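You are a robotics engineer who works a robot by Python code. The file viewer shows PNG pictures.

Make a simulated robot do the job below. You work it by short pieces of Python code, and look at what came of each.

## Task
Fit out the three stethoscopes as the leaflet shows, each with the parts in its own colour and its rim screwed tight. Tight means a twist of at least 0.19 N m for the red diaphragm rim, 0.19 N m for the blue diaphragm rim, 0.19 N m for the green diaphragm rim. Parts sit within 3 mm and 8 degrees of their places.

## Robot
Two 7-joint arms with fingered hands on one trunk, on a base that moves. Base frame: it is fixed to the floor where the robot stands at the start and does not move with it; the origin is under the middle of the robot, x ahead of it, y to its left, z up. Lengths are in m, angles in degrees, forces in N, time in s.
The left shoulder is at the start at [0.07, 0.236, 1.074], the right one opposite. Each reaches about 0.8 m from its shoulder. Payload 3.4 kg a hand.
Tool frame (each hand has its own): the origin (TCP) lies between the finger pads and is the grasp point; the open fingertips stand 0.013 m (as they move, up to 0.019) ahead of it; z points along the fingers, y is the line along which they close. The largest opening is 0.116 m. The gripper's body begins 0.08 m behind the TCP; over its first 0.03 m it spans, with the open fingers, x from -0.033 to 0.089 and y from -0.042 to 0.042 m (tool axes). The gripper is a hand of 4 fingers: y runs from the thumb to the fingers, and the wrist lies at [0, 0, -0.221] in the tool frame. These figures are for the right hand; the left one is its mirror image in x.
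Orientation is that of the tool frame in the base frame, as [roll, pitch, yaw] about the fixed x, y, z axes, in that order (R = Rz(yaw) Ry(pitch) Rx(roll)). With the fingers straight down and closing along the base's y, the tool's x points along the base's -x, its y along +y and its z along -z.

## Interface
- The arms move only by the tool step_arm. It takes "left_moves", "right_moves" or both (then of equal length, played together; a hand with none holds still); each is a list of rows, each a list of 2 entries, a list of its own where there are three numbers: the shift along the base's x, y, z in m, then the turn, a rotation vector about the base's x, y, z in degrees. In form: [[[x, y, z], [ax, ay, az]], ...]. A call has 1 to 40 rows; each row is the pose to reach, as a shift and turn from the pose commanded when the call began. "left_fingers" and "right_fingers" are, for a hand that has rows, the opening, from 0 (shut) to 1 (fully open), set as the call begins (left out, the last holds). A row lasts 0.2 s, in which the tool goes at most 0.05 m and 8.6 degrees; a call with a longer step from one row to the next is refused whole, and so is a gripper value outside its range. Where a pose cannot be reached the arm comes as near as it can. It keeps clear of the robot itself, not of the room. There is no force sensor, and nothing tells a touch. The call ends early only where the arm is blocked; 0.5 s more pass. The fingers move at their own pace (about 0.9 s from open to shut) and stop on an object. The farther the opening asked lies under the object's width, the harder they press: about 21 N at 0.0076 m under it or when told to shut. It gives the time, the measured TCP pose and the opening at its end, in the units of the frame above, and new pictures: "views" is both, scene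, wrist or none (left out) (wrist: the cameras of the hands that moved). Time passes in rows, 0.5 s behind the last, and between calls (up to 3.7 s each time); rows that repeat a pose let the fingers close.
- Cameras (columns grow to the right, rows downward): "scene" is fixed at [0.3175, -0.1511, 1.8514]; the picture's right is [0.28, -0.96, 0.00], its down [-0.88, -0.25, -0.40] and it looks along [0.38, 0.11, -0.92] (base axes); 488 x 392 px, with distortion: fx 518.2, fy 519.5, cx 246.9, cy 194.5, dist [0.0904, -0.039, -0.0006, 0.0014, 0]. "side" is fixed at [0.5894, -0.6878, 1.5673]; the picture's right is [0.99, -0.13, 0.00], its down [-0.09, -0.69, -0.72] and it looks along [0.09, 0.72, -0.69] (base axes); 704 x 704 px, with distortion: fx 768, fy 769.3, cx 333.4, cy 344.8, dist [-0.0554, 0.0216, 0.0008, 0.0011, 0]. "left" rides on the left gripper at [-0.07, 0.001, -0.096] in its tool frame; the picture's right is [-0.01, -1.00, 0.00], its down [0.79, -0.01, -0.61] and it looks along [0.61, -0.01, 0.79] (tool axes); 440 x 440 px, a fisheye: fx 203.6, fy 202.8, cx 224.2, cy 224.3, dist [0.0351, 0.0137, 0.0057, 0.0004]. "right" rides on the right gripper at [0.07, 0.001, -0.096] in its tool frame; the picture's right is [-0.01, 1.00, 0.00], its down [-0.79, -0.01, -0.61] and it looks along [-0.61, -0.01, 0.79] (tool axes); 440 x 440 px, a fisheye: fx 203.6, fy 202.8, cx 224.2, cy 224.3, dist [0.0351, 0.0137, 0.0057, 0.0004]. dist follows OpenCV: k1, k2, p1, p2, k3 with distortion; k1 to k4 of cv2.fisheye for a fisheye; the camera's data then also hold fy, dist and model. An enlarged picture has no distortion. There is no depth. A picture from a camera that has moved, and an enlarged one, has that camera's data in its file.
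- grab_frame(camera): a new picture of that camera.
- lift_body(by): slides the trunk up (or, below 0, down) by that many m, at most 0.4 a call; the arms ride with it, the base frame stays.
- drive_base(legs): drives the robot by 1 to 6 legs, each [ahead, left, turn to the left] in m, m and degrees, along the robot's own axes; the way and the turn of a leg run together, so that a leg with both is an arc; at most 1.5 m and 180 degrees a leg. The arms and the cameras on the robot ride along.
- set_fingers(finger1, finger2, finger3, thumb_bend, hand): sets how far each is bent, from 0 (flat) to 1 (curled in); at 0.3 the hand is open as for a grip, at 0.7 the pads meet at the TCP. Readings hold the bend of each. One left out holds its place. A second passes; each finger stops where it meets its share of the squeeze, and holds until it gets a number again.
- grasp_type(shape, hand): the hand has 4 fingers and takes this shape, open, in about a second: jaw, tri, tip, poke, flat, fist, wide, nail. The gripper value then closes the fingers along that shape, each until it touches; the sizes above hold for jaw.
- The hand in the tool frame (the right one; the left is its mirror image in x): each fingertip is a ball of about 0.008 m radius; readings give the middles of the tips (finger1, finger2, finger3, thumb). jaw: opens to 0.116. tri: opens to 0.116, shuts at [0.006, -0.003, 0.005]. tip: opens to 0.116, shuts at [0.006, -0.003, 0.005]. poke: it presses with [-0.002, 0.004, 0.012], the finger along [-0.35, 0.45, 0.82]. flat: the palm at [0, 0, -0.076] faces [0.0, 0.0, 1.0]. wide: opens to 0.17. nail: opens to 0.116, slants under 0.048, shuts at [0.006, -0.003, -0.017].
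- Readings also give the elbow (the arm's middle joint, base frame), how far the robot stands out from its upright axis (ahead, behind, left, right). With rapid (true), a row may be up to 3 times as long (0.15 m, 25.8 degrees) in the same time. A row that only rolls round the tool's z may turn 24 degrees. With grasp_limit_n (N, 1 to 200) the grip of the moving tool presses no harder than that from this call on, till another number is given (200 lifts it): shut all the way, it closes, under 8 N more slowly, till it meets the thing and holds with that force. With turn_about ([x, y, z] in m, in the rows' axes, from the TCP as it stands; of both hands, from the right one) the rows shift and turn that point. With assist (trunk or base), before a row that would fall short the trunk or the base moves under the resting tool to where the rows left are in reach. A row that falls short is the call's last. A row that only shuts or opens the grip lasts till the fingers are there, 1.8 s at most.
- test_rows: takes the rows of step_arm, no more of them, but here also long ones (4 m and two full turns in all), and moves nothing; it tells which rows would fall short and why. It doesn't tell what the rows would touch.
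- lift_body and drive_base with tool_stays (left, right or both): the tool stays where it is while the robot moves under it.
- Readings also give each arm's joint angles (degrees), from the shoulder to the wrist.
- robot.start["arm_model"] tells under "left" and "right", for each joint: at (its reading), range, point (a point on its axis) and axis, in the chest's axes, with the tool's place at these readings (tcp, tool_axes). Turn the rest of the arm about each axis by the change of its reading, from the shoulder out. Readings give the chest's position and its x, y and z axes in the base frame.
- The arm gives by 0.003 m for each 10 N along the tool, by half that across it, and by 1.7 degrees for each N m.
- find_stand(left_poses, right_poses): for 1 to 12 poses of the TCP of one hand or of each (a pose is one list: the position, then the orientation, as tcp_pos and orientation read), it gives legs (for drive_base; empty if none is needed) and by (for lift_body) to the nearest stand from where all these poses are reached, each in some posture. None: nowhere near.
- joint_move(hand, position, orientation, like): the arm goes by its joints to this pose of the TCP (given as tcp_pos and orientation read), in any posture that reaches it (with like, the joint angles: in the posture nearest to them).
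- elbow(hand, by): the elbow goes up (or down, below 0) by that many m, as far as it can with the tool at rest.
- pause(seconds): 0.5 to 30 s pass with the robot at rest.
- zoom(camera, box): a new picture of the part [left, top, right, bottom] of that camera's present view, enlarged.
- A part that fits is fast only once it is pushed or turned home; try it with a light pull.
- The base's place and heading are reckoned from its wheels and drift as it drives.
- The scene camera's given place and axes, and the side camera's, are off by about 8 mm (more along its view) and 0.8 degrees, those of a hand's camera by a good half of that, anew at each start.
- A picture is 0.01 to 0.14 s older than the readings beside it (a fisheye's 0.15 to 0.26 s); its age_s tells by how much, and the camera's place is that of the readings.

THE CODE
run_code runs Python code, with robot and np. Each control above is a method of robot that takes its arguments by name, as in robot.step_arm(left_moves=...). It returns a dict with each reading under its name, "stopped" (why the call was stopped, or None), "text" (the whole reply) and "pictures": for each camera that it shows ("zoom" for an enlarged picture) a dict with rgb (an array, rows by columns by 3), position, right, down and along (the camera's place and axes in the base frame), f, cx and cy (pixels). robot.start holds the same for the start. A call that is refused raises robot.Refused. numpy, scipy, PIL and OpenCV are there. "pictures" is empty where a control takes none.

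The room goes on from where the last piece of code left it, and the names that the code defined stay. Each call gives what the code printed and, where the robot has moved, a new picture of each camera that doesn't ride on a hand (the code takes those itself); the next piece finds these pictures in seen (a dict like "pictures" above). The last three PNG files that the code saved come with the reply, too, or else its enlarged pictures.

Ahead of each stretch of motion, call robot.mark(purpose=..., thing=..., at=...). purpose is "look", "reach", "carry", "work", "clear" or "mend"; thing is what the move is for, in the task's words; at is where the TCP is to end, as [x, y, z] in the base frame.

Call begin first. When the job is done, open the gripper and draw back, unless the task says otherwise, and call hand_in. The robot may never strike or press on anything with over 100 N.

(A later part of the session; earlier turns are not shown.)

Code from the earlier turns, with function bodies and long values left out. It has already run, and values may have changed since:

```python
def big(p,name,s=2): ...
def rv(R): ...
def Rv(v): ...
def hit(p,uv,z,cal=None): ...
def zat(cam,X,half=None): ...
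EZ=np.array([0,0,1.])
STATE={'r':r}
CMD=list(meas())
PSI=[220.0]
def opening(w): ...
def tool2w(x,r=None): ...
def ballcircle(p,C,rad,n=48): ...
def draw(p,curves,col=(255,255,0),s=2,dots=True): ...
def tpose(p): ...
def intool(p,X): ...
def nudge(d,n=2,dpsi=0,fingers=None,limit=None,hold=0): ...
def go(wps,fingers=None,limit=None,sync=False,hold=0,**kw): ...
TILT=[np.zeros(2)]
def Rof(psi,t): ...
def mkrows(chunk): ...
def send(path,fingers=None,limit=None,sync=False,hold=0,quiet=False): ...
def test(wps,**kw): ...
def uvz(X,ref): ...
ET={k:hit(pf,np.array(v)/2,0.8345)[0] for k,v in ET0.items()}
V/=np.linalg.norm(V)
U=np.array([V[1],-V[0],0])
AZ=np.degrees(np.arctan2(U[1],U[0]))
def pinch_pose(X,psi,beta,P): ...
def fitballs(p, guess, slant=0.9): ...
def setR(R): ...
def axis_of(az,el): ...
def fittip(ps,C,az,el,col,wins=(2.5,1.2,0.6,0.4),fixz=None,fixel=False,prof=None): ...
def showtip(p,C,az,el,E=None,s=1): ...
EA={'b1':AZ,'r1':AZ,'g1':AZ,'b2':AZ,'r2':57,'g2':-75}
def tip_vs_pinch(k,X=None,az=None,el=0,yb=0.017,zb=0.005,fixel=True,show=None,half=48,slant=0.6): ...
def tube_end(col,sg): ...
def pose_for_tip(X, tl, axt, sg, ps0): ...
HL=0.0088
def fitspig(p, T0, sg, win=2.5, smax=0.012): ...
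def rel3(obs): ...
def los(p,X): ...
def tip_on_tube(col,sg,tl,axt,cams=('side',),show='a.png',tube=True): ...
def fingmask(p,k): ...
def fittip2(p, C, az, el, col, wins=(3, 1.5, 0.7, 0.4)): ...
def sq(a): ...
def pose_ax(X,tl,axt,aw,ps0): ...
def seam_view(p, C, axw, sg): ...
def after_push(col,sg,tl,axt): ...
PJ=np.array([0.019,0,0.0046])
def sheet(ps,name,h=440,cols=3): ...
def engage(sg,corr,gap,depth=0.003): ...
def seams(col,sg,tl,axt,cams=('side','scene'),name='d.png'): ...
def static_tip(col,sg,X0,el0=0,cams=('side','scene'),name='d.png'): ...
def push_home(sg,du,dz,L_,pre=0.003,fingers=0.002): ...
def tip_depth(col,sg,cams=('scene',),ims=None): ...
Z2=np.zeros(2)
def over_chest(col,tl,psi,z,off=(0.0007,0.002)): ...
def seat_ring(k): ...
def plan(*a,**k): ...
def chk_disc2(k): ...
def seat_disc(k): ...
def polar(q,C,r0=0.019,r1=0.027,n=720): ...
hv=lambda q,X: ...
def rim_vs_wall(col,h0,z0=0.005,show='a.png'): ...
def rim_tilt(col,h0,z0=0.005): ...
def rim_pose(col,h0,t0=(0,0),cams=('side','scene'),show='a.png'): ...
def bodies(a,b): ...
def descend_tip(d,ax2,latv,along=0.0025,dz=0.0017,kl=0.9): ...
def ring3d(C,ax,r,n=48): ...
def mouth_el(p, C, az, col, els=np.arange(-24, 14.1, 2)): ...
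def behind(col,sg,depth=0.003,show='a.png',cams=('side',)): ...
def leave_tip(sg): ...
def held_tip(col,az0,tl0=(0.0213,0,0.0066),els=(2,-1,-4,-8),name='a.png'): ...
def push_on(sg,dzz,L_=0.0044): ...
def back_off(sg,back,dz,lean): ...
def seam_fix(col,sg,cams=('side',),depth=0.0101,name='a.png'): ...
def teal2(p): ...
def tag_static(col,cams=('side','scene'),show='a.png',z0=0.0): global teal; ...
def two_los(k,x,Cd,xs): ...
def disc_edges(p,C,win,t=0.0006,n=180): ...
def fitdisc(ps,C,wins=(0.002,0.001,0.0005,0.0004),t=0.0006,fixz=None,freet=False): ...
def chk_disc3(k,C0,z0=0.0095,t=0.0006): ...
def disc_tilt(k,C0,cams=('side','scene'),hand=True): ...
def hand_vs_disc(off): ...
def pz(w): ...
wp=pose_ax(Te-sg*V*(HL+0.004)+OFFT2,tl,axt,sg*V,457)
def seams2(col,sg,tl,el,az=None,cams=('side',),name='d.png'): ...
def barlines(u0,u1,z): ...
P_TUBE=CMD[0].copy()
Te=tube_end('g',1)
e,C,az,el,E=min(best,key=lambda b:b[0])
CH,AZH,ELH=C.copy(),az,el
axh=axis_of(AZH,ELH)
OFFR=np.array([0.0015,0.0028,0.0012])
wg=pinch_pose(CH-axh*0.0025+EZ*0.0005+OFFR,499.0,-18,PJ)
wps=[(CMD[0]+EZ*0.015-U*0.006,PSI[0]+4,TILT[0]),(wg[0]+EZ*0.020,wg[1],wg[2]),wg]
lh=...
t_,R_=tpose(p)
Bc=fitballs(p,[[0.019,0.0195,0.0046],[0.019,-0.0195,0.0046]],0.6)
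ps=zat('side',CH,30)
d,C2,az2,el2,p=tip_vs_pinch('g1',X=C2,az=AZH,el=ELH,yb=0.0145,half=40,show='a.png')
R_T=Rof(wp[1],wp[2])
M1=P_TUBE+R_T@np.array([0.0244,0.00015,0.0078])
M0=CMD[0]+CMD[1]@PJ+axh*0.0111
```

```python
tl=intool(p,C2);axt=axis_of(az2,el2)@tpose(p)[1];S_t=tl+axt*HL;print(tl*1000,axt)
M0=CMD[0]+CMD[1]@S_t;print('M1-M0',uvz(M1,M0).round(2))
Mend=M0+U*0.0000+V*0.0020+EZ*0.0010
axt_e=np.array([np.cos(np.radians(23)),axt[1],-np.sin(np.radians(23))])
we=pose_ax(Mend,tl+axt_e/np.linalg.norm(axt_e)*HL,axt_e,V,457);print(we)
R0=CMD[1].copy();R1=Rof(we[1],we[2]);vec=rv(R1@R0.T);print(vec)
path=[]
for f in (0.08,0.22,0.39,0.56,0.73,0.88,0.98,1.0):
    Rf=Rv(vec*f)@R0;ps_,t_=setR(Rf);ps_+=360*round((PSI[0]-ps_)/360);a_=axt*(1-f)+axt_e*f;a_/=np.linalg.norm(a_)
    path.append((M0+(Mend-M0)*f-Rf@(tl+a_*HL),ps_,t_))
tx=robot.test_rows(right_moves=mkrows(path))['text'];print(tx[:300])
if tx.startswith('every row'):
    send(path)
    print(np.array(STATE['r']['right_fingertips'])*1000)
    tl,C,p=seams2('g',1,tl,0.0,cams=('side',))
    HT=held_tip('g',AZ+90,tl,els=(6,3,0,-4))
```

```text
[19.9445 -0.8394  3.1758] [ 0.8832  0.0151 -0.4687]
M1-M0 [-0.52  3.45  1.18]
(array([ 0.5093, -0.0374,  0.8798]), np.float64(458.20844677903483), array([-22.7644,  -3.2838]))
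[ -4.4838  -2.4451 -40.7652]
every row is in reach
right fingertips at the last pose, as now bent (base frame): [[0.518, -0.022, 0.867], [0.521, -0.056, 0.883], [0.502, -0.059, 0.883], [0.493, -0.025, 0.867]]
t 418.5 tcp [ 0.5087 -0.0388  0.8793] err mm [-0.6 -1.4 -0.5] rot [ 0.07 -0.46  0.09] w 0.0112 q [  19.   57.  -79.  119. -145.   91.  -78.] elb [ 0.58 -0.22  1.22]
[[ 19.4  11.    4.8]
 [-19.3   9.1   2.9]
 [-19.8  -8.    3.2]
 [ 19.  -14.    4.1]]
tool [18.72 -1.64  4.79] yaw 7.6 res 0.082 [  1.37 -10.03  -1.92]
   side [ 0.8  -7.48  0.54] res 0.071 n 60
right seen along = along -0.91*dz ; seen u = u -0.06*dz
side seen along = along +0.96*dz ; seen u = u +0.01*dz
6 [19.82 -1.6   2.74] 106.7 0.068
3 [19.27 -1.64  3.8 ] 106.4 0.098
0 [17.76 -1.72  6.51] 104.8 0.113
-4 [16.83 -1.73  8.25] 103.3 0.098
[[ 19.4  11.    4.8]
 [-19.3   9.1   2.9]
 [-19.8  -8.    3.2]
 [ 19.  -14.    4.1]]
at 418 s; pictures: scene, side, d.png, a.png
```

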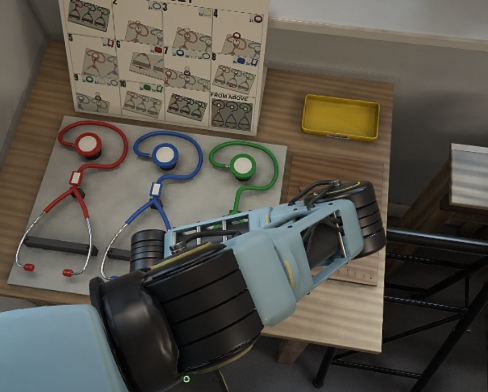

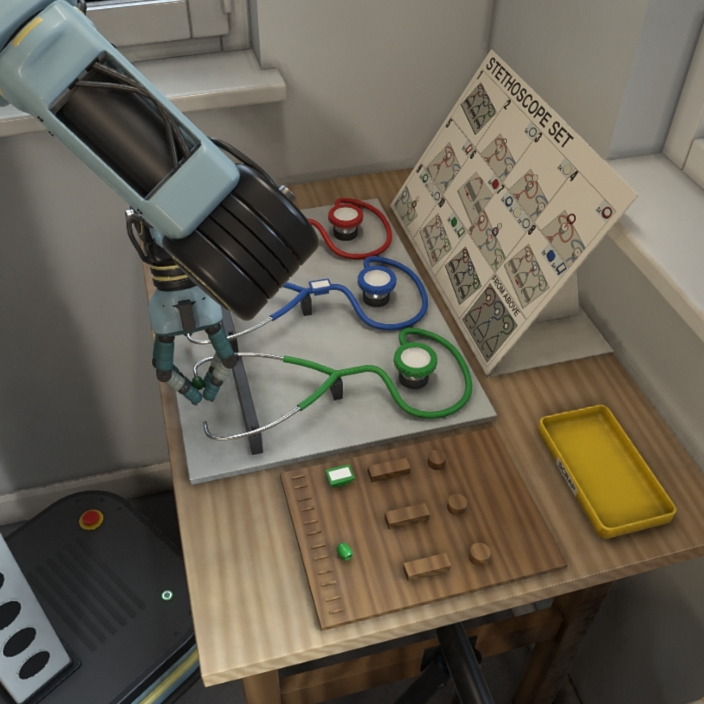

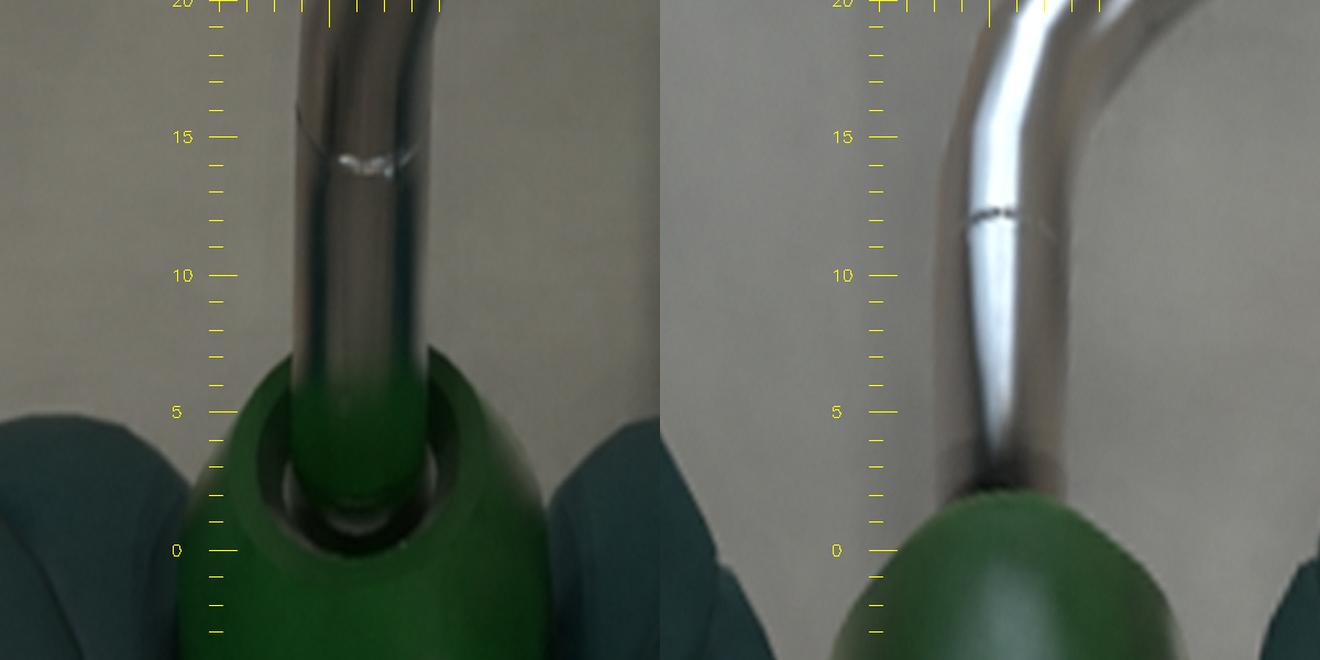

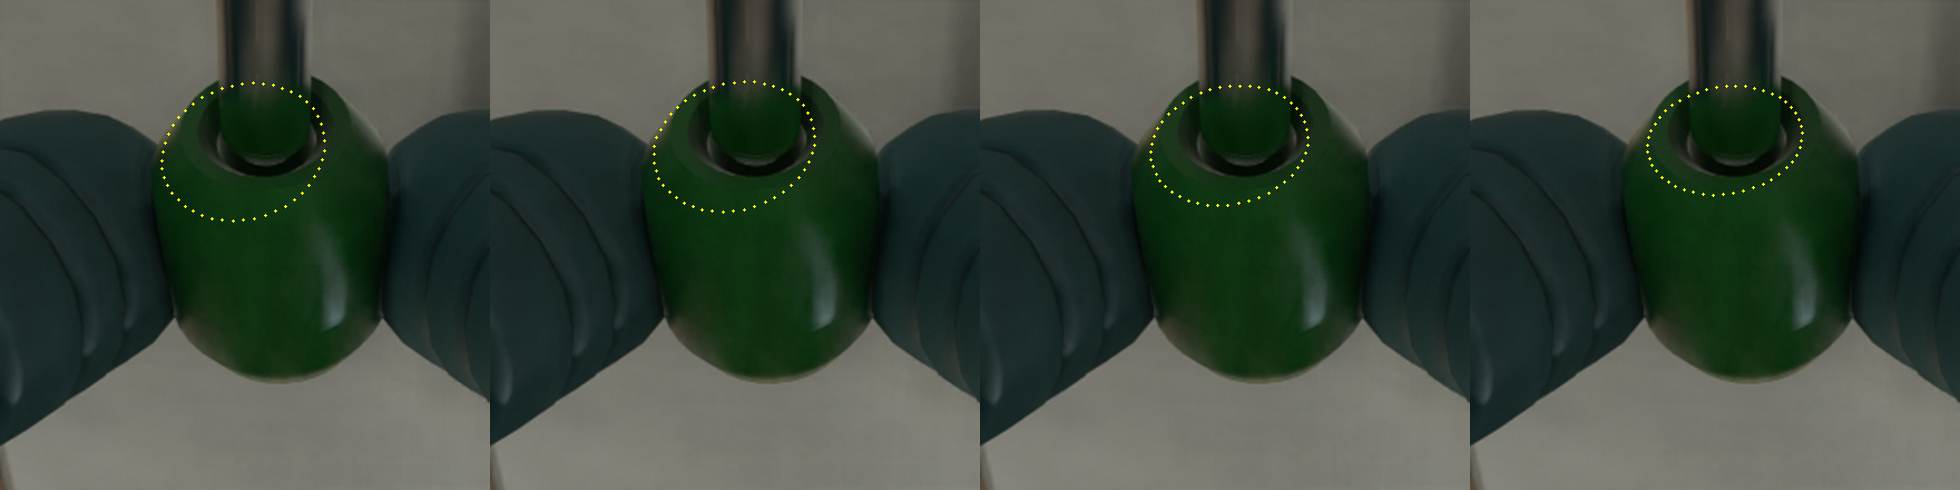

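```python
def bright(p,g=2.2):
    q=dict(p);q['rgb']=np.clip(255*(p['rgb']/255.)**0.8*g*0.75,0,255).astype(np.uint8);return q
X=tool2w([0.0205,-0.0015,0.003])[0]
pr=bright(zat('right',X,26));ps=zat('side',X,14);ims=[];ims2=[]
for el0 in (4,0,-4):
    C_,az_,el_,e,E=fittip([pr],X,AZ+92,el0,'g',wins=(1.2,0.7,0.4),fixel=True);ax=axis_of(az_,el_)
    Cq,_,_,e2,E2=fittip2(ps,C_,az_,el0,'g')
    print(el0,(intool(pr,C_)*1000).round(2),round(az_-AZ-90,1),round(e,3),uvz(C_,Te).round(2),uvz(Cq,Te).round(2),round(e2,3))
    ims.append(draw(pr,[ring3d(C_+ax*HL,ax,0.00464),ring3d(C_+ax*0.00571,ax,0.00678),ring3d(C_-ax*0.00757,ax,0.00521)],s=1));ims2.append(draw(ps,[ring3d(Cq-ax*HL,ax,0.0013,12),ring3d(Cq+ax*HL,ax,0.00464),ring3d(Cq+ax*0.00571,ax,0.00678)],s=1))
sheet(ims+ims2,'a.png',620,3)
```

```text
4 [19.88 -1.55  2.46] 8.0 0.085 [ 1.42 -8.05 -0.22] [ 0.87 -7.52  0.29] 0.061
0 [19.16 -1.57  3.94] 7.4 0.068 [ 1.42 -9.3  -1.3 ] [ 0.77 -7.43  0.5 ] 0.075
-4 [20.08 -1.3   2.76] 3.1 0.029 [ 1.67 -7.99 -0.58] [ 0.58 -7.09  0.28] 0.067
at 418 s; pictures: a.png
```

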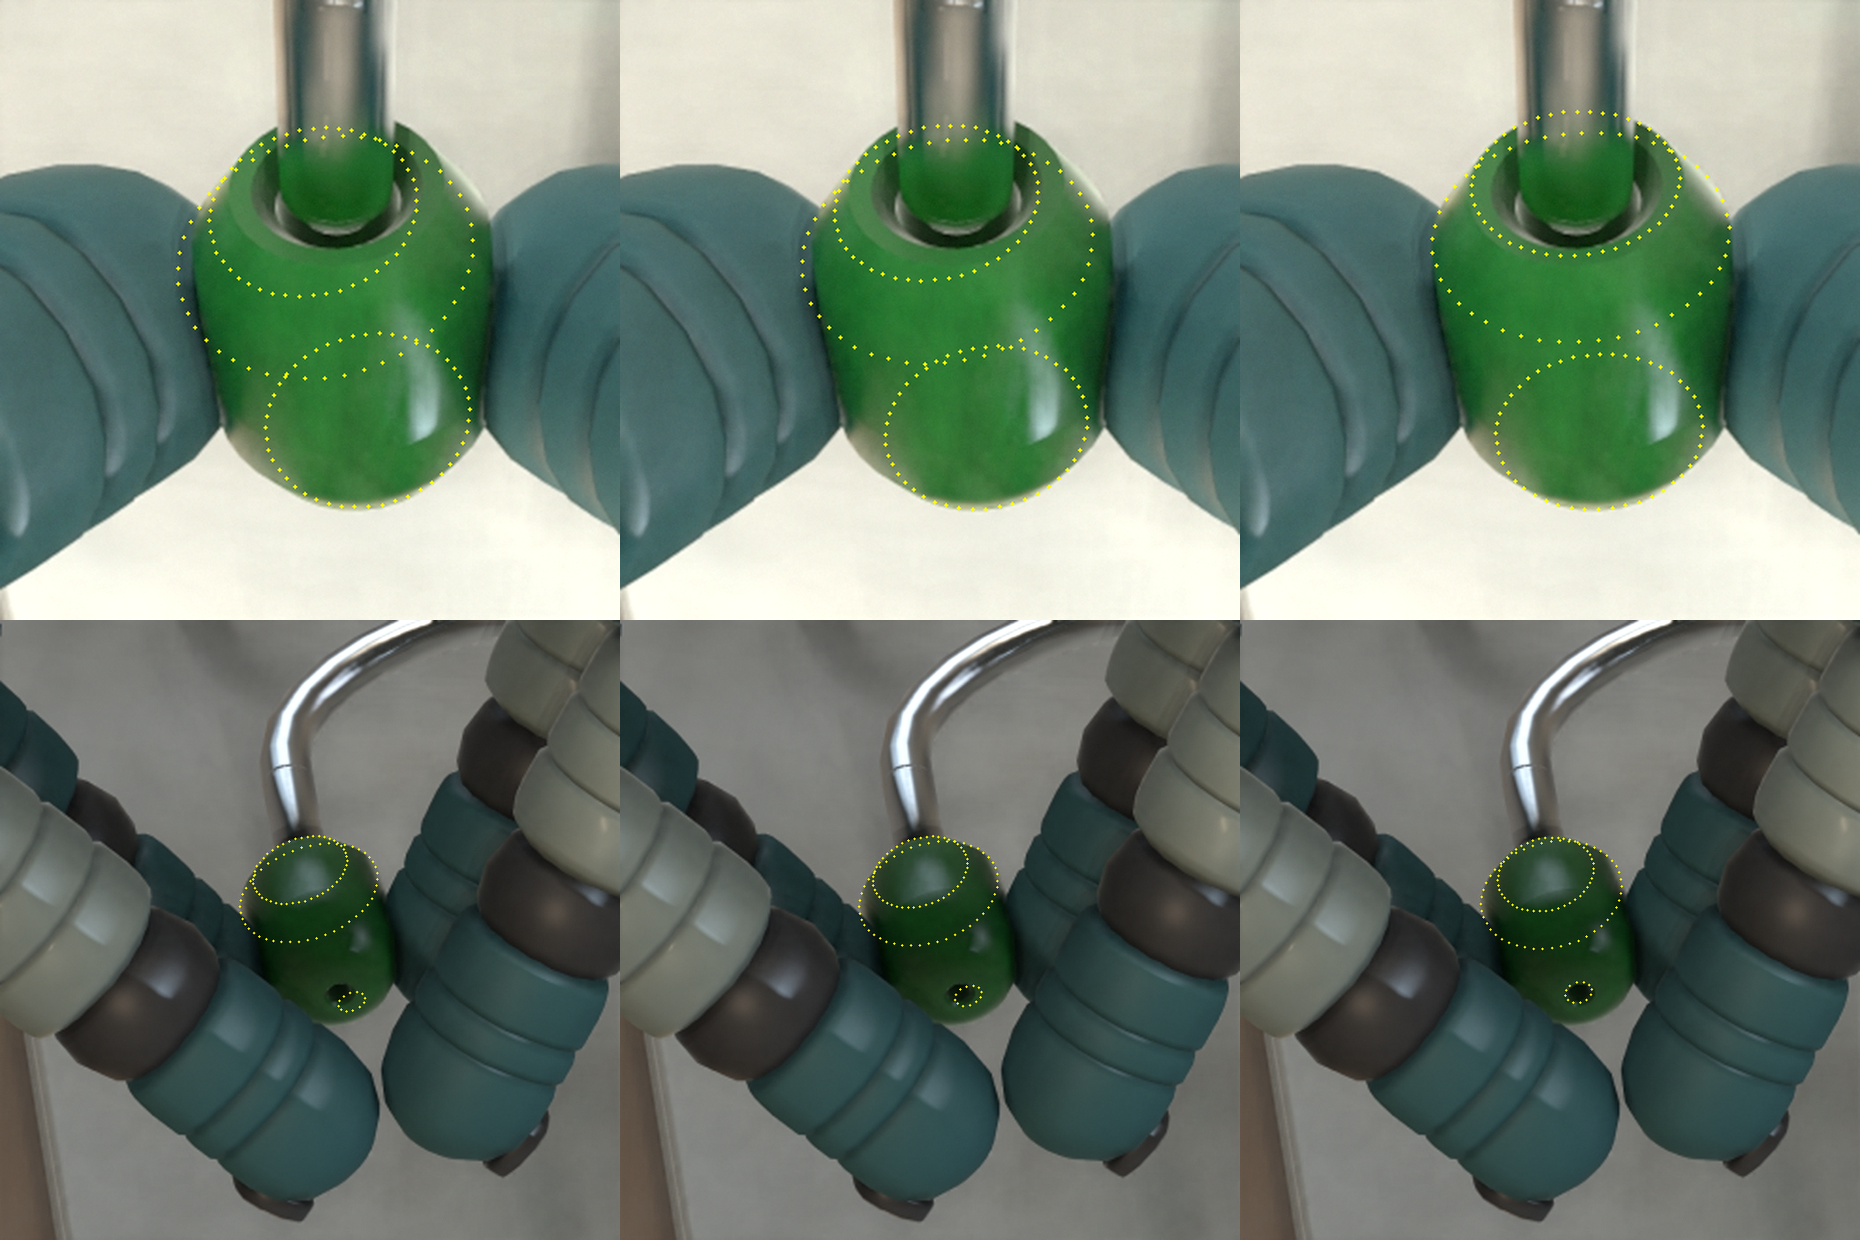

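```python
p0=CMD[0].copy();dzz=-U*0.0016-EZ*0.0009
robot.mark(purpose="work",thing="first green ear tip",at=[float(v) for v in p0+dzz+V*0.0068])
send([(p0+dzz*0.9,PSI[0]),(p0+dzz+V*0.0012,PSI[0]),(p0+dzz+V*0.0036,PSI[0]),(p0+dzz+V*0.0058,PSI[0]),(p0+dzz+V*0.0068,PSI[0])],limit=10)
print(np.array(STATE['r']['right_fingertips'])*1000)
def held2(col,sg,tl0,els=(3,0,-3),yaw0=0,name='a.png'):
    Te=tube_end(col,sg);X=tool2w(tl0)[0];pr=bright(zat('right',X+sg*V*0.003,30),1.8);ps=zat('side',X+sg*V*0.003,16);ims=[];ims2=[];out={}
    for el0 in els:
        C_,az_,el_,e,E=fittip([pr],X,AZ+90*sg+yaw0,el0,col,wins=(2.2,1.2,0.7,0.4),fixel=True);ax=axis_of(az_,el_)
        Cq,_,_,e2,E2=fittip2(ps,C_,az_,el0,col);out[el0]=(intool(pr,C_),C_,Cq,az_,e)
        print(el0,(intool(pr,C_)*1000).round(2),round((az_-AZ-90*sg+180)%360-180,1),round(e,3),uvz(C_,Te).round(2),uvz(Cq,Te).round(2),round(e2,3))
        ims.append(draw(pr,[ring3d(C_+ax*HL,ax,0.00464),ring3d(C_-ax*0.00757,ax,0.00521)],s=1));ims2.append(draw(ps,[ring3d(Cq-ax*HL,ax,0.0013,12),ring3d(Cq+ax*HL,ax,0.00464)],s=1))
    b=min(out,key=lambda k_:out[k_][4]);_,C_,Cq,az_,_=out[b];ax=axis_of(az_,b);print('seam views for el',b)
    sheet(ims+[seam_view(pr,C_,ax,sg)]+ims2+[seam_view(ps,Cq,ax,sg)],name,490,len(els)+1);return out
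H2=held2('g',1,np.array([0.0175,-0.0008,0.004]))
```

```text
t 420.0 tcp [ 0.5074 -0.0337  0.8773] err mm [ 0.5 -2.9 -1.6] rot [-0.22 -0.59  0.13] w 0.0096 q [  19.   55.  -79.  118. -145.   92.  -78.] elb [ 0.57 -0.21  1.21]
[[ 19.9  11.6   5.3]
 [-19.3   9.1   2.9]
 [-19.8  -8.    3.2]
 [ 18.2 -13.7   4.3]]
3 [16.24 -0.66  4.23] 2.8 0.039 [-0.06 -6.69 -2.66] [ 0.2  -4.73 -0.76] 0.036
0 [15.97 -0.58  4.88] 0.7 0.044 [ 0.04 -7.19 -3.16] [ 0.08 -4.64 -0.69] 0.041
-3 [15.21 -0.58  6.38] 0.9 0.052 [ 0.07 -8.48 -4.23] [ 0.95 -5.   -0.88] 0.081
seam views for el 3
at 420 s; pictures: scene, side, a.png
```

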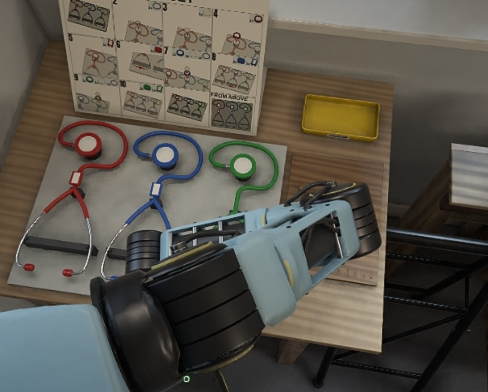

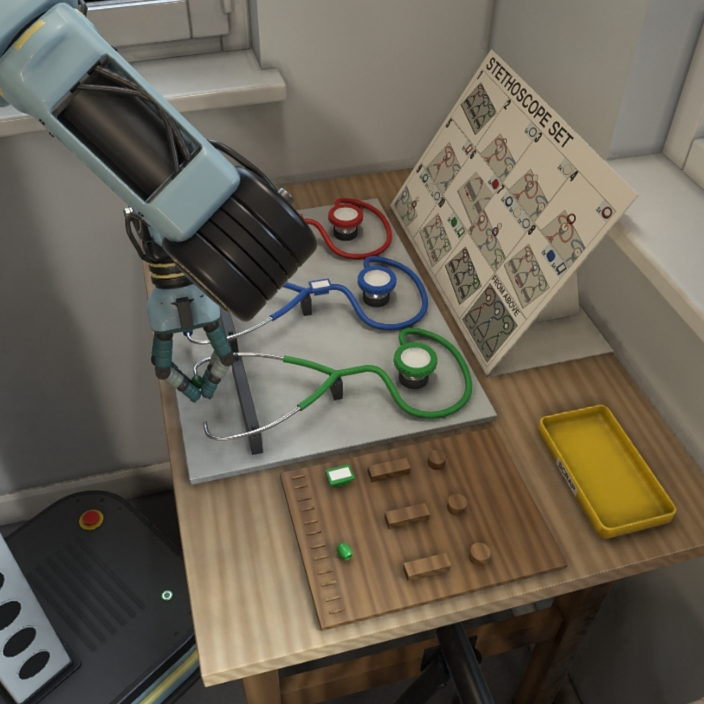

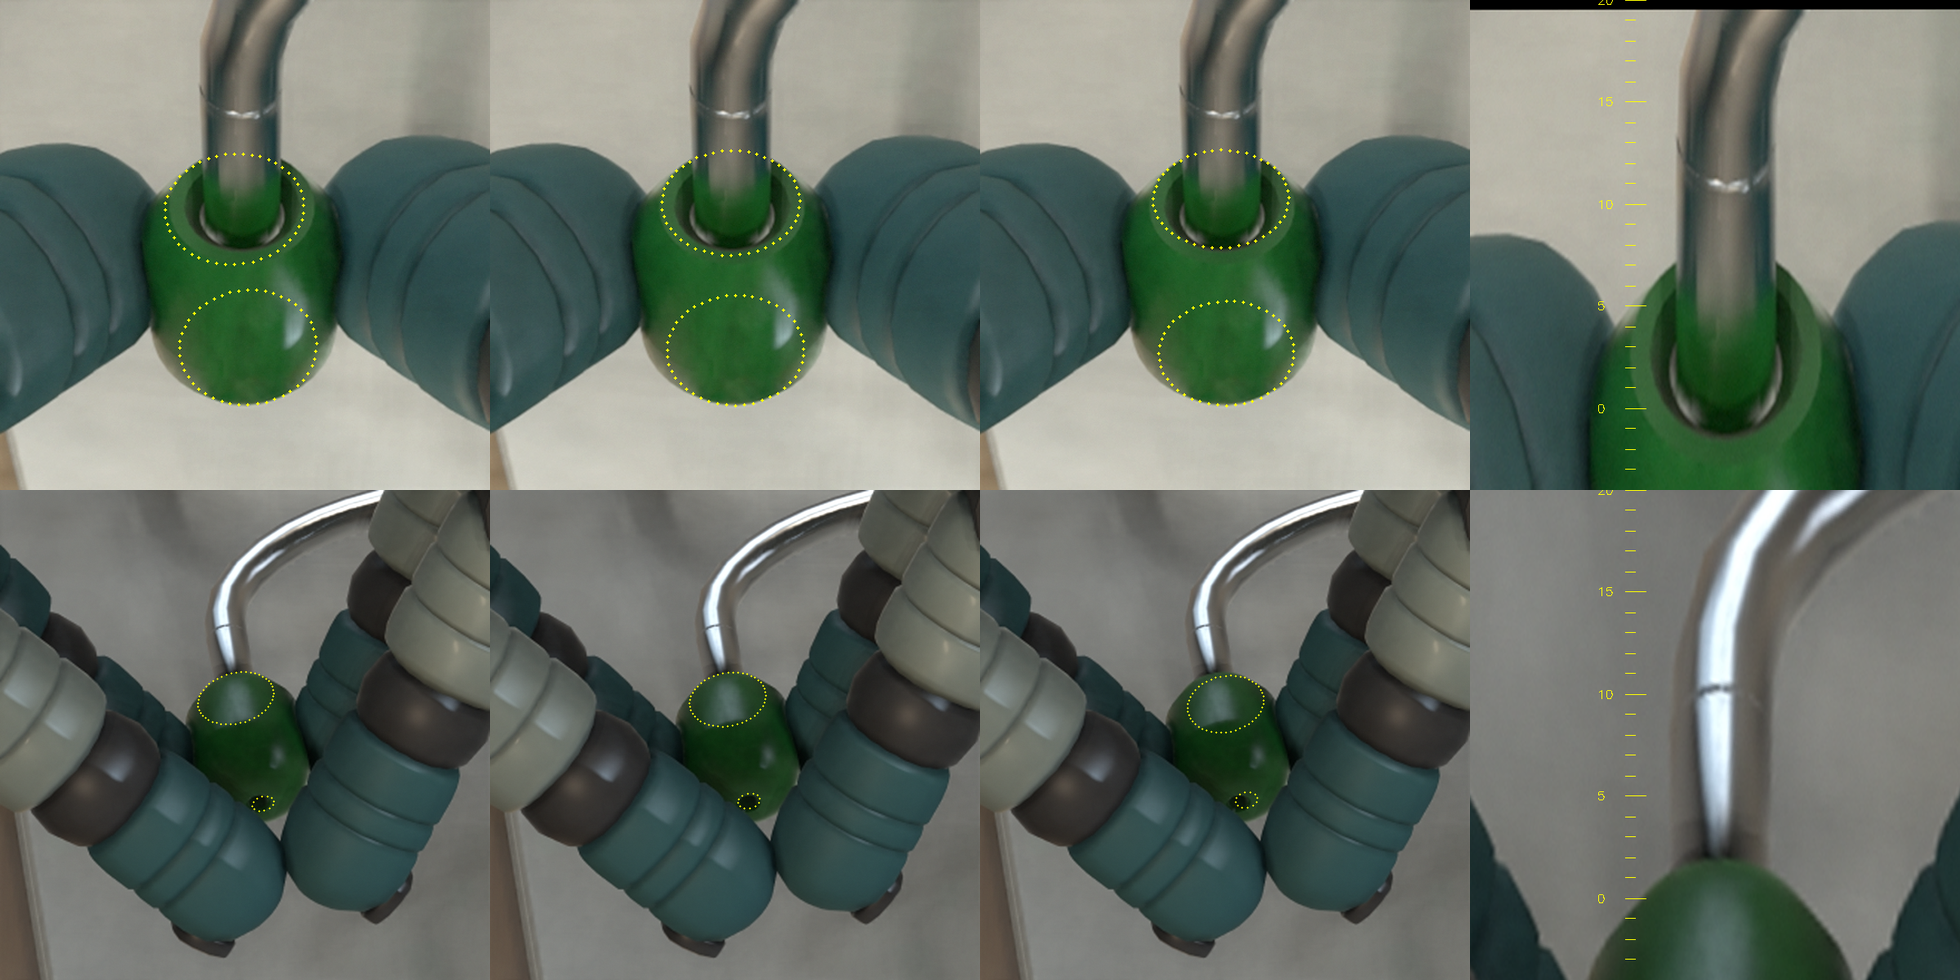

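```python
send(back_off(1,0.0210,0.0012,0),fingers=opening(0.018),limit=10)
_=zat('right',Te,40)
dB=behind('g',1)
```

```text
t 421.9 tcp [ 0.5092 -0.0533  0.8792] err mm [-0.4 -1.6 -0.9] rot [-0.01 -0.65  0.17] w 0.0178 q [  18.   59.  -80.  121. -146.   90.  -78.] elb [ 0.58 -0.23  1.22]
hand cam: tip [ 0.5  -6.87 -0.18] yaw 0.1 res 0.036 tip - pinch [-0.59 16.49 -1.48] balls [[19.0, 17.1, 4.7], [19.0, -16.5, 3.5]]
side tip [ 0.06 -5.94  0.73] res 0.038 n 120
at 422 s; pictures: scene, side, a.png
```

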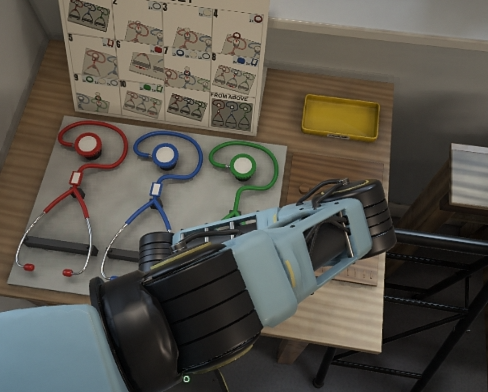

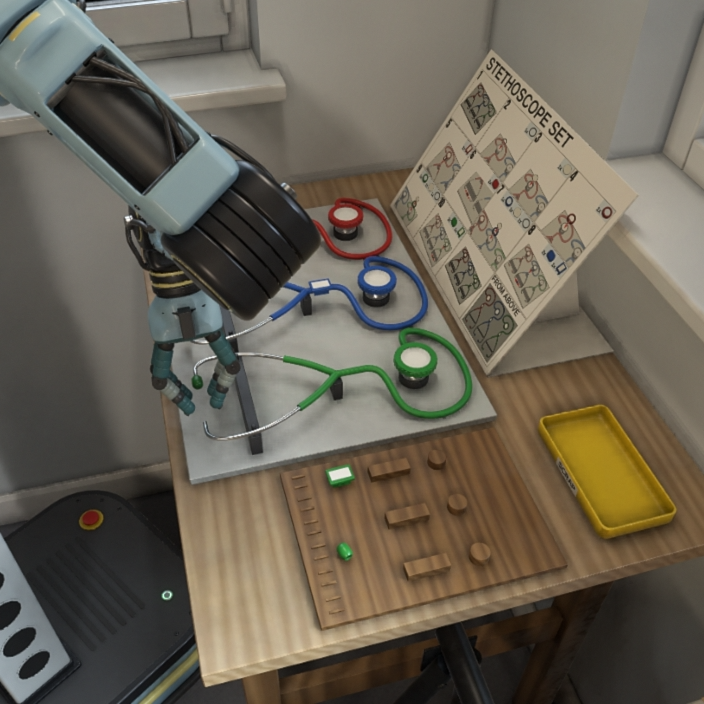

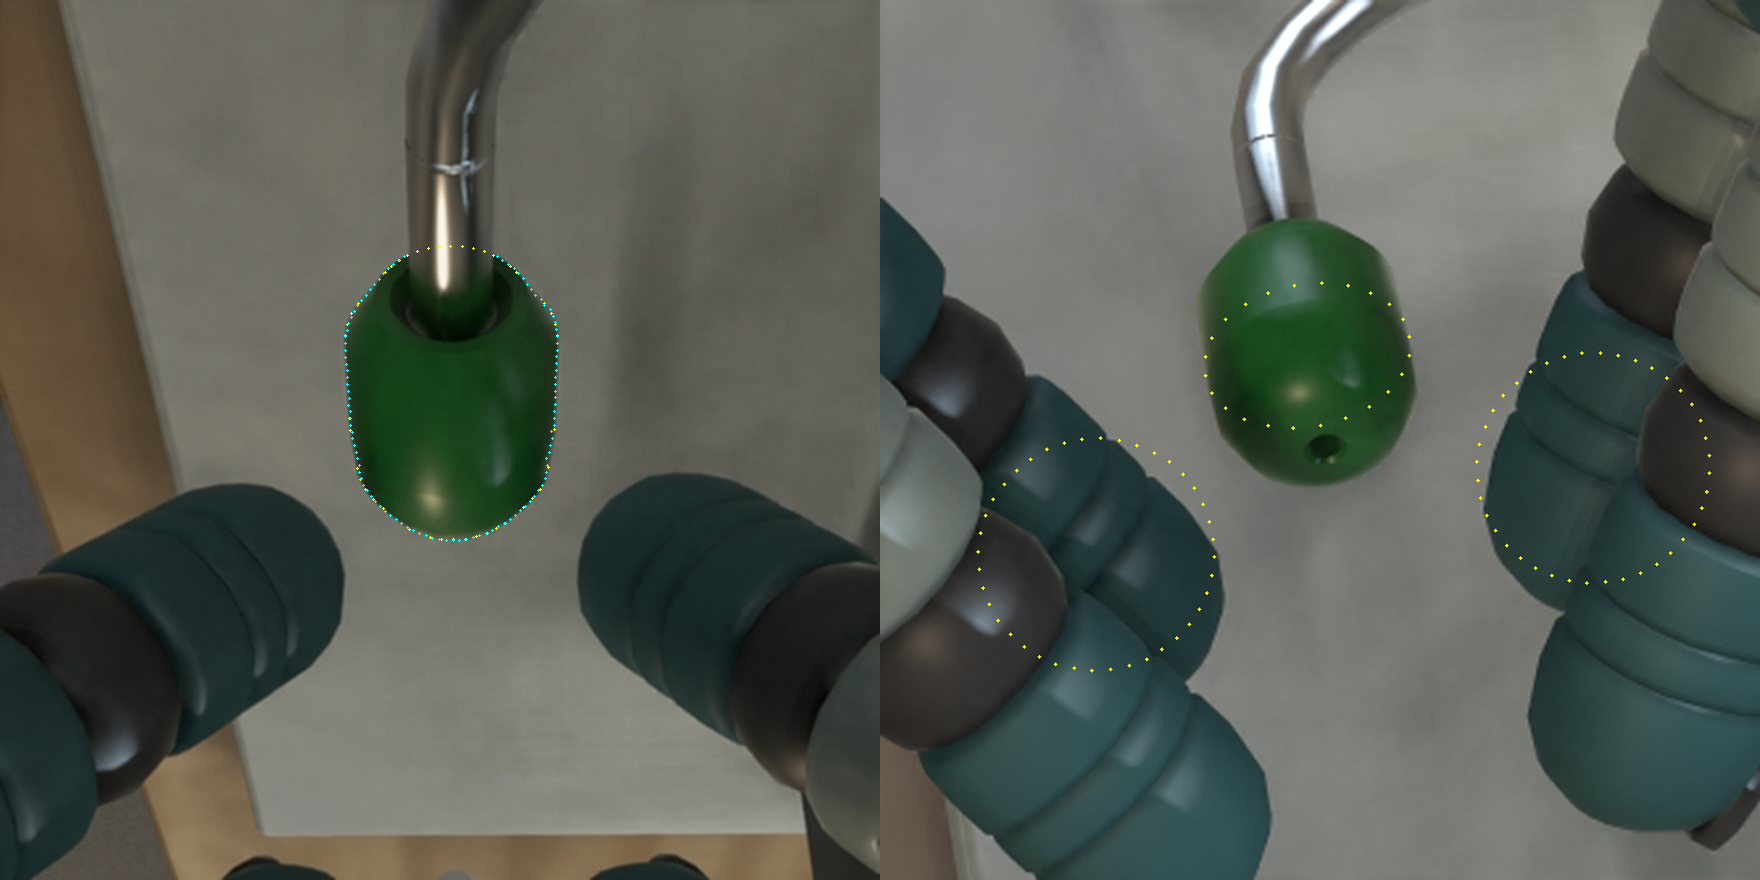

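```python
robot.mark(purpose="work",thing="first green ear tip",at=[float(v) for v in CMD[0]+V*0.0163])
push_home(1,-0.0008,-0.0005,0.0163,pre=0.002)
_=zat('right',Te,40)
seam_fix('g',1)
```

```text
t 424.5 tcp [ 0.5055 -0.0436  0.8781] err mm [-1.2 -8.  -1.5] rot [-0.23 -0.5  -0.11] w 0.0 q [  19.   56.  -79.  119. -145.   92.  -77.] elb [ 0.58 -0.21  1.22]
right [-0.43  1.2  -0.78] yaw -5.5 res 0.024 tip - pinch [ 1.6 14.3  0.8]
side [0.13 2.09 0.  ] res 0.039 n 36
[[ 19.5   1.5   4.1]
 [-19.    4.5   4.3]
 [-19.   -5.    4. ]
 [ 18.6  -0.1   2.1]]
at 425 s; pictures: scene, side, a.png
```

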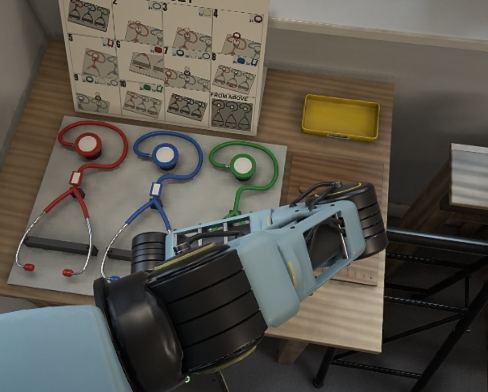

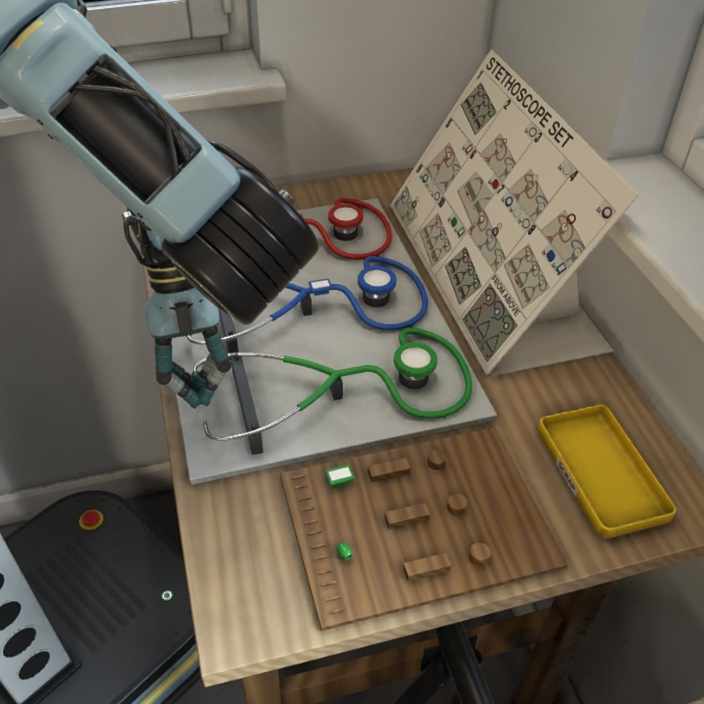

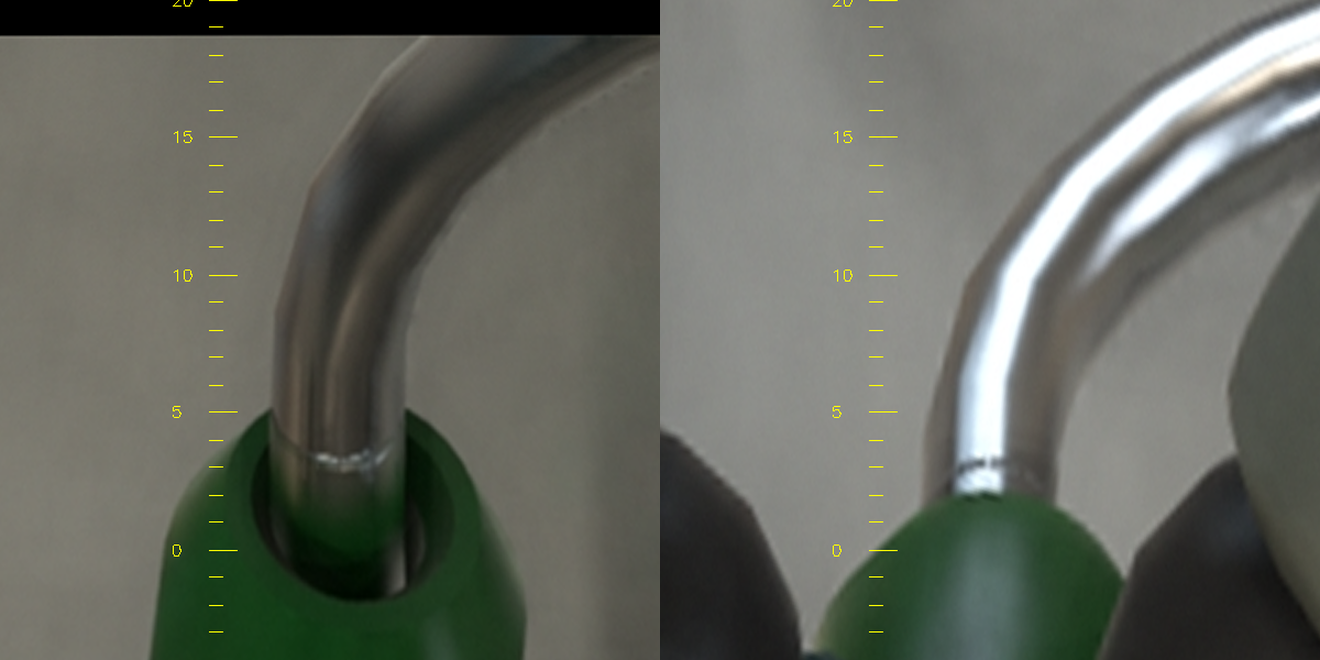

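```python
k='g2';qs=[zat('side',ET[k],16),zat('scene',ET[k],12)]
Cg,azg,elg,e,E=fittip(qs[:1],ET[k],EA[k],0,'g',wins=(2,1,0.5,0.4),fixel=True,fixz=0.8352);print(Cg,azg,e)
ax2=axis_of(EA[k],0);latv=np.cross(EZ,ax2)
wh=pinch_pose(ET[k]-ax2*0.0028+np.array([0.0012,0.0026,0.0008])+EZ*0.013,EA[k]+360,0,PJ);print(wh)
p0=CMD[0].copy();T_=TILT[0].copy()
lv=[(p0-V*0.005,PSI[0],T_),(p0-V*0.011+EZ*0.001,PSI[0],T_),(p0-V*0.015+EZ*0.014,PSI[0],T_)]
rest=plan([(lv[-1][0]+[0.008,-0.006,0.036],PSI[0]-8,T_*0.7),(np.array([0.59,-0.15,0.93]),370,Z2),(wh[0]+[0,0.004,0.055],wh[1]+3),wh],lv[-1][0],PSI[0],vend=0.007,blend=0.05)
print(len(rest),[np.round(f[0],3).tolist() for f in rest])
t=robot.test_rows(right_moves=mkrows(lv+rest))['text'].split('\n')[0];print(t)
if t.startswith('every row') and np.linalg.norm(Cg-ET[k])<0.002:
    robot.mark(purpose="clear",thing="first green ear tip",at=[float(v) for v in rest[1][0]])
    send(lv+rest[:2],quiet=True)
    robot.mark(purpose="reach",thing="second green ear tip",at=[float(v) for v in wh[0]-EZ*0.012])
    send(rest[2:],fingers=opening(0.018),limit=5)
    _=zat('right',ET[k],40)
    d,C,az,el,p=tip_vs_pinch(k,yb=0.017,half=60);print('along %.2f lateral %.2f'%(d@ax2*1000,d@latv*1000),np.array(STATE['r']['right_fingertips'])*1000)
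    ims=[];tip_depth('g',1,('side',),ims)
    sheet([showtip(p,C,az,el,None,2),zat('side',ET[k]+EZ*0.01,45)]+ims,'a.png',660,3)
```

```text
[ 0.6561 -0.2606  0.8352] -65.4606213915501 0.019775682953706825
(array([ 0.6482, -0.2382,  0.8536]), np.float64(294.5470214242033), array([-0., -0.]))
27 [[0.511, -0.052, 0.903], [0.515, -0.056, 0.92], [0.522, -0.063, 0.929], [0.529, -0.072, 0.93], [0.535, -0.081, 0.93], [0.542, -0.089, 0.93], [0.549, -0.098, 0.93], [0.556, -0.107, 0.93], [0.563, -0.116, 0.93], [0.57, -0.125, 0.93], [0.577, -0.133, 0.93], [0.584, -0.142, 0.93], [0.59, -0.151, 0.929], [0.597, -0.16, 0.927], [0.603, -0.169, 0.925], [0.609, -0.178, 0.923], [0.615, -0.187, 0.921], [0.622, -0.196, 0.918], [0.628, -0.205, 0.916], [0.634, -0.214, 0.914], [0.64, -0.222, 0.912], [0.644, -0.229, 0.908], [0.648, -0.235, 0.894], [0.648, -0.237, 0.874], [0.648, -0.238, 0.86], [0.648, -0.238, 0.854], [0.648, -0.238, 0.854]]
every row is in reach
t 432.0 tcp [ 0.6464 -0.2419  0.8525] err mm [-1.8 -3.7 -1.1] rot [-0.3   0.41 -0.15] w 0.0182 q [  13.   93.  -85.   98. -105.   19.   31.] elb [ 0.58 -0.3   1.36]
balls [[19.0, 16.9, 4.3], [19.0, -17.1, 5.1]] tip [ 0.6562 -0.2615  0.8342] az -64.8 el -0.0 | tip-pinch world [  1.38  -2.53 -13.  ] tool [ 2.86 -0.28 13.  ] axis(tool) [-0.7  0.1] res 0.038
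along 2.87 lateral 0.21 [[ 19.3  16.4   4.1]
 [-19.   17.1   5.3]
 [-19.1 -17.1   5. ]
 [ 19.  -17.1   5.5]]
g 1 side tip [-0.    1.73  0.  ] depth 10.5 res 0.071 n 120
at 432 s; pictures: scene, side, a.png
```

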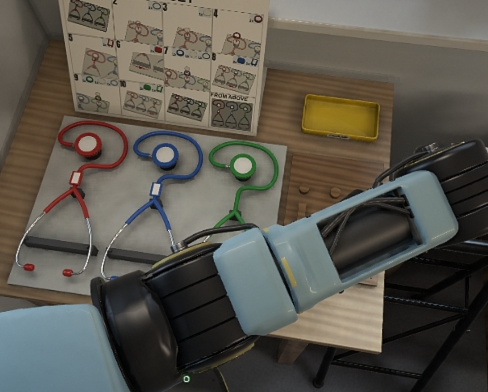

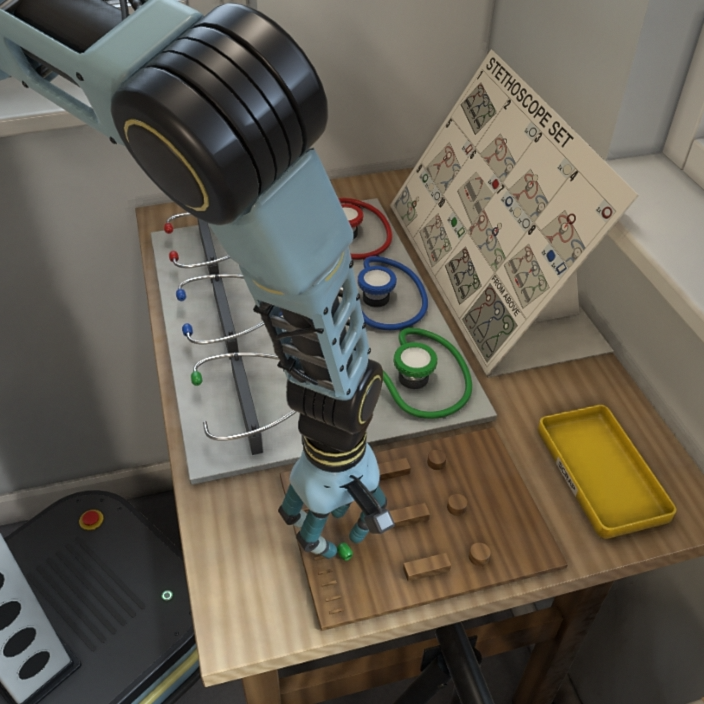

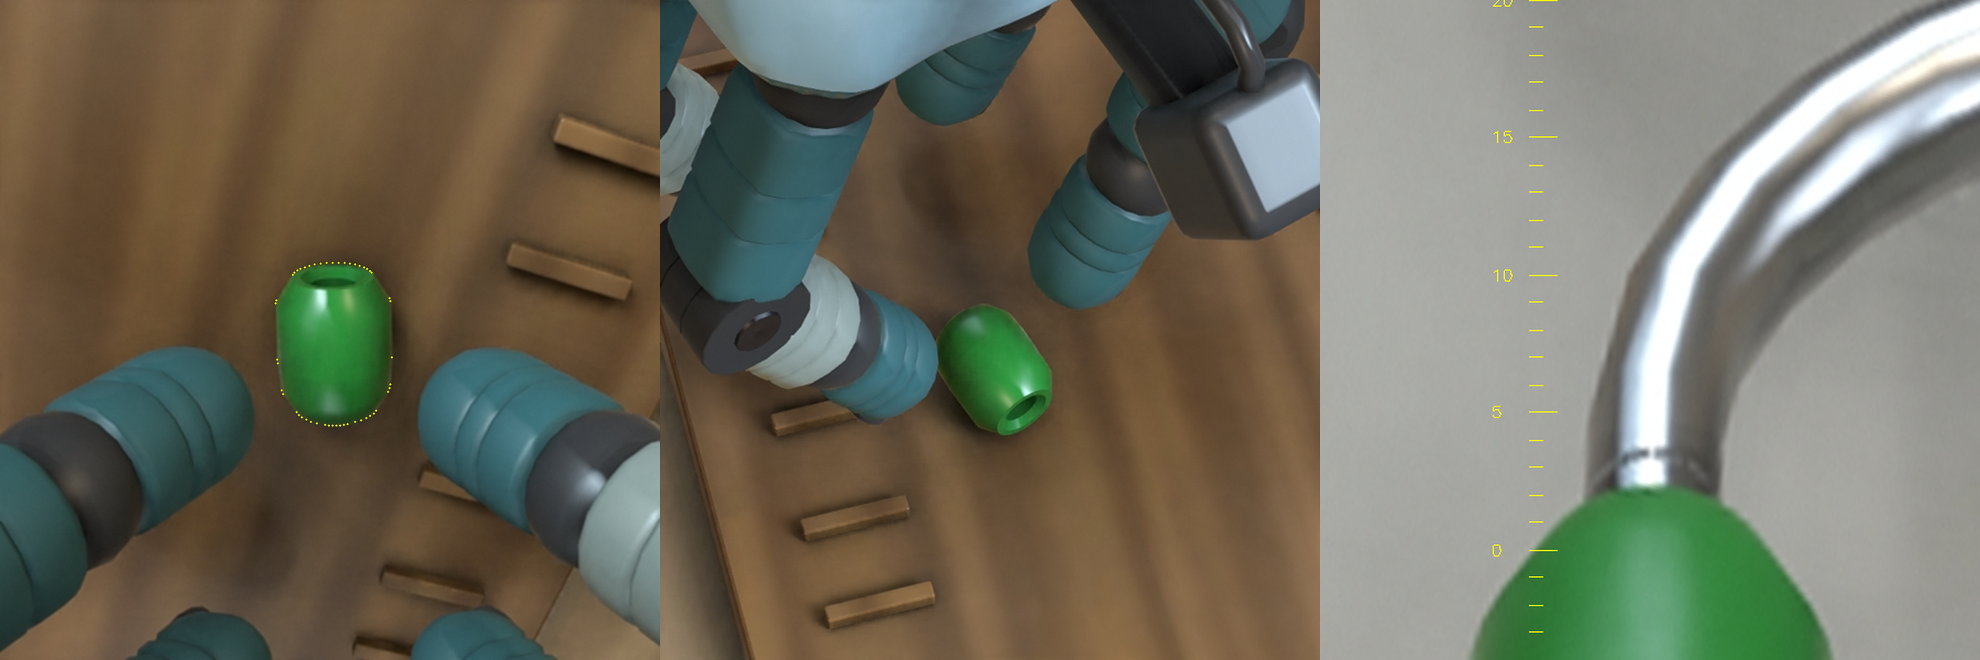

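```python
t_,R_=tpose(p);s_=p['rgb'].shape[0]/660
for nm,uv in (('rail near front ball, end',[(424,466),(420,483)]),('rail 2',[(386,567),(381,583),(484,593),(478,606)]),('rail 3',[(358,636),(354,652)]),('rail ahead',[(512,244),(507,263),(631,281),(626,298)])):
    X_=hit(p,np.array(uv,float)*s_,0.8295);print(nm,[(intool(p,x_)*1000).round(1).tolist() for x_ in X_])
q=zat('side',np.array([0.632,-0.285,0.829]),20);big(q,'a.png',1)
```

```text
rail near front ball, end [[2.8, 11.5, 22.5], [0.2, 11.1, 22.5]]
rail 2 [[-13.9, 6.5, 22.4], [-16.8, 5.8, 22.4], [-18.9, 21.3, 22.5], [-21.3, 20.5, 22.5]]
rail 3 [[-26.9, 2.3, 22.4], [-30.1, 1.7, 22.4]]
rail ahead [[32.6, 20.9, 22.6], [30.3, 20.5, 22.6], [28.0, 35.8, 22.6], [25.9, 35.5, 22.6]]
at 432 s; pictures: a.png
```

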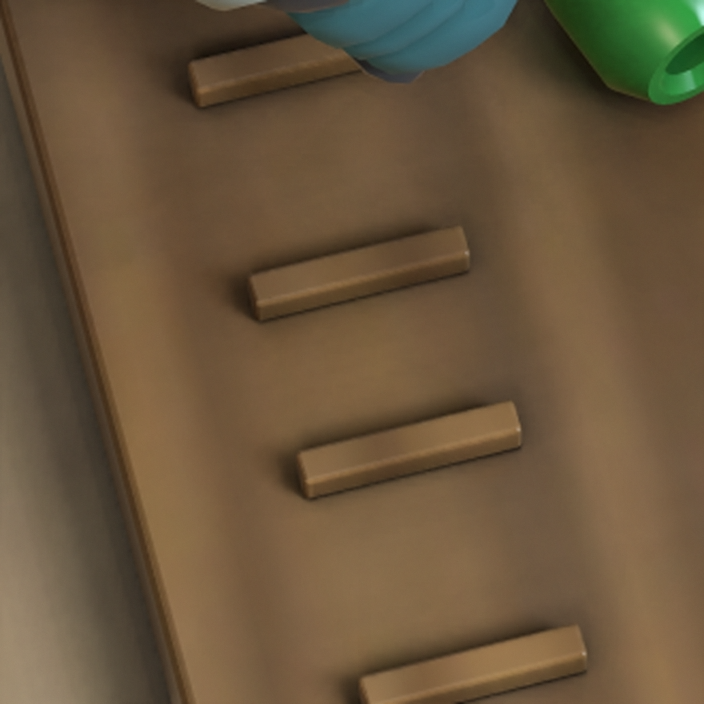

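```python
Xp=CMD[0]+CMD[1]@PJ;Xn=Xp+ax2*0.0006+latv*0.0002-EZ*0.0112;path=[]
for f,g in ((0.4,0.7),(0.8,1),(0.97,1),(1,1)):
    X_=Xp+(Xn-Xp)*np.array([g,g,f]);path.append(pinch_pose(X_,PSI[0],-4*g,PJ))
send(path)
_=zat('right',ET[k],40)
d,C,az,el,p=tip_vs_pinch(k,yb=0.017,half=50);print('along %.2f lateral %.2f'%(d@ax2*1000,d@latv*1000),np.array(STATE['r']['right_fingertips'])*1000,'pinch z by reading',tool2w(PJ)[0][2])
sheet([showtip(p,C,az,el,None,2),zat('side',ET[k]+EZ*0.003,26)],'a.png',880,2)
```

```text
t 433.4 tcp [ 0.6488 -0.2422  0.8447] err mm [-0.  -3.2  0.9] rot [-0.43  0.46 -0.11] w 0.0184 q [ 12.  91. -85.  93. -82.  17.   9.] elb [ 0.57 -0.3   1.36]
balls [[19.0, 16.4, 3.7], [19.0, -17.1, 5.1]] tip [ 0.6574 -0.2621  0.8347] az -65.0 el -0.0 | tip-pinch world [ 0.51 -2.4  -3.67] tool [2.63 0.49 3.51] axis(tool) [-0.5 -3.7] res 0.038
along 2.40 lateral -0.53 [[ 19.5  16.8   3.6]
 [-19.   17.1   5.3]
 [-19.1 -17.1   5. ]
 [ 19.  -17.1   5.5]] pinch z by reading 0.8388511608046595
at 433 s; pictures: scene, side, a.png
```

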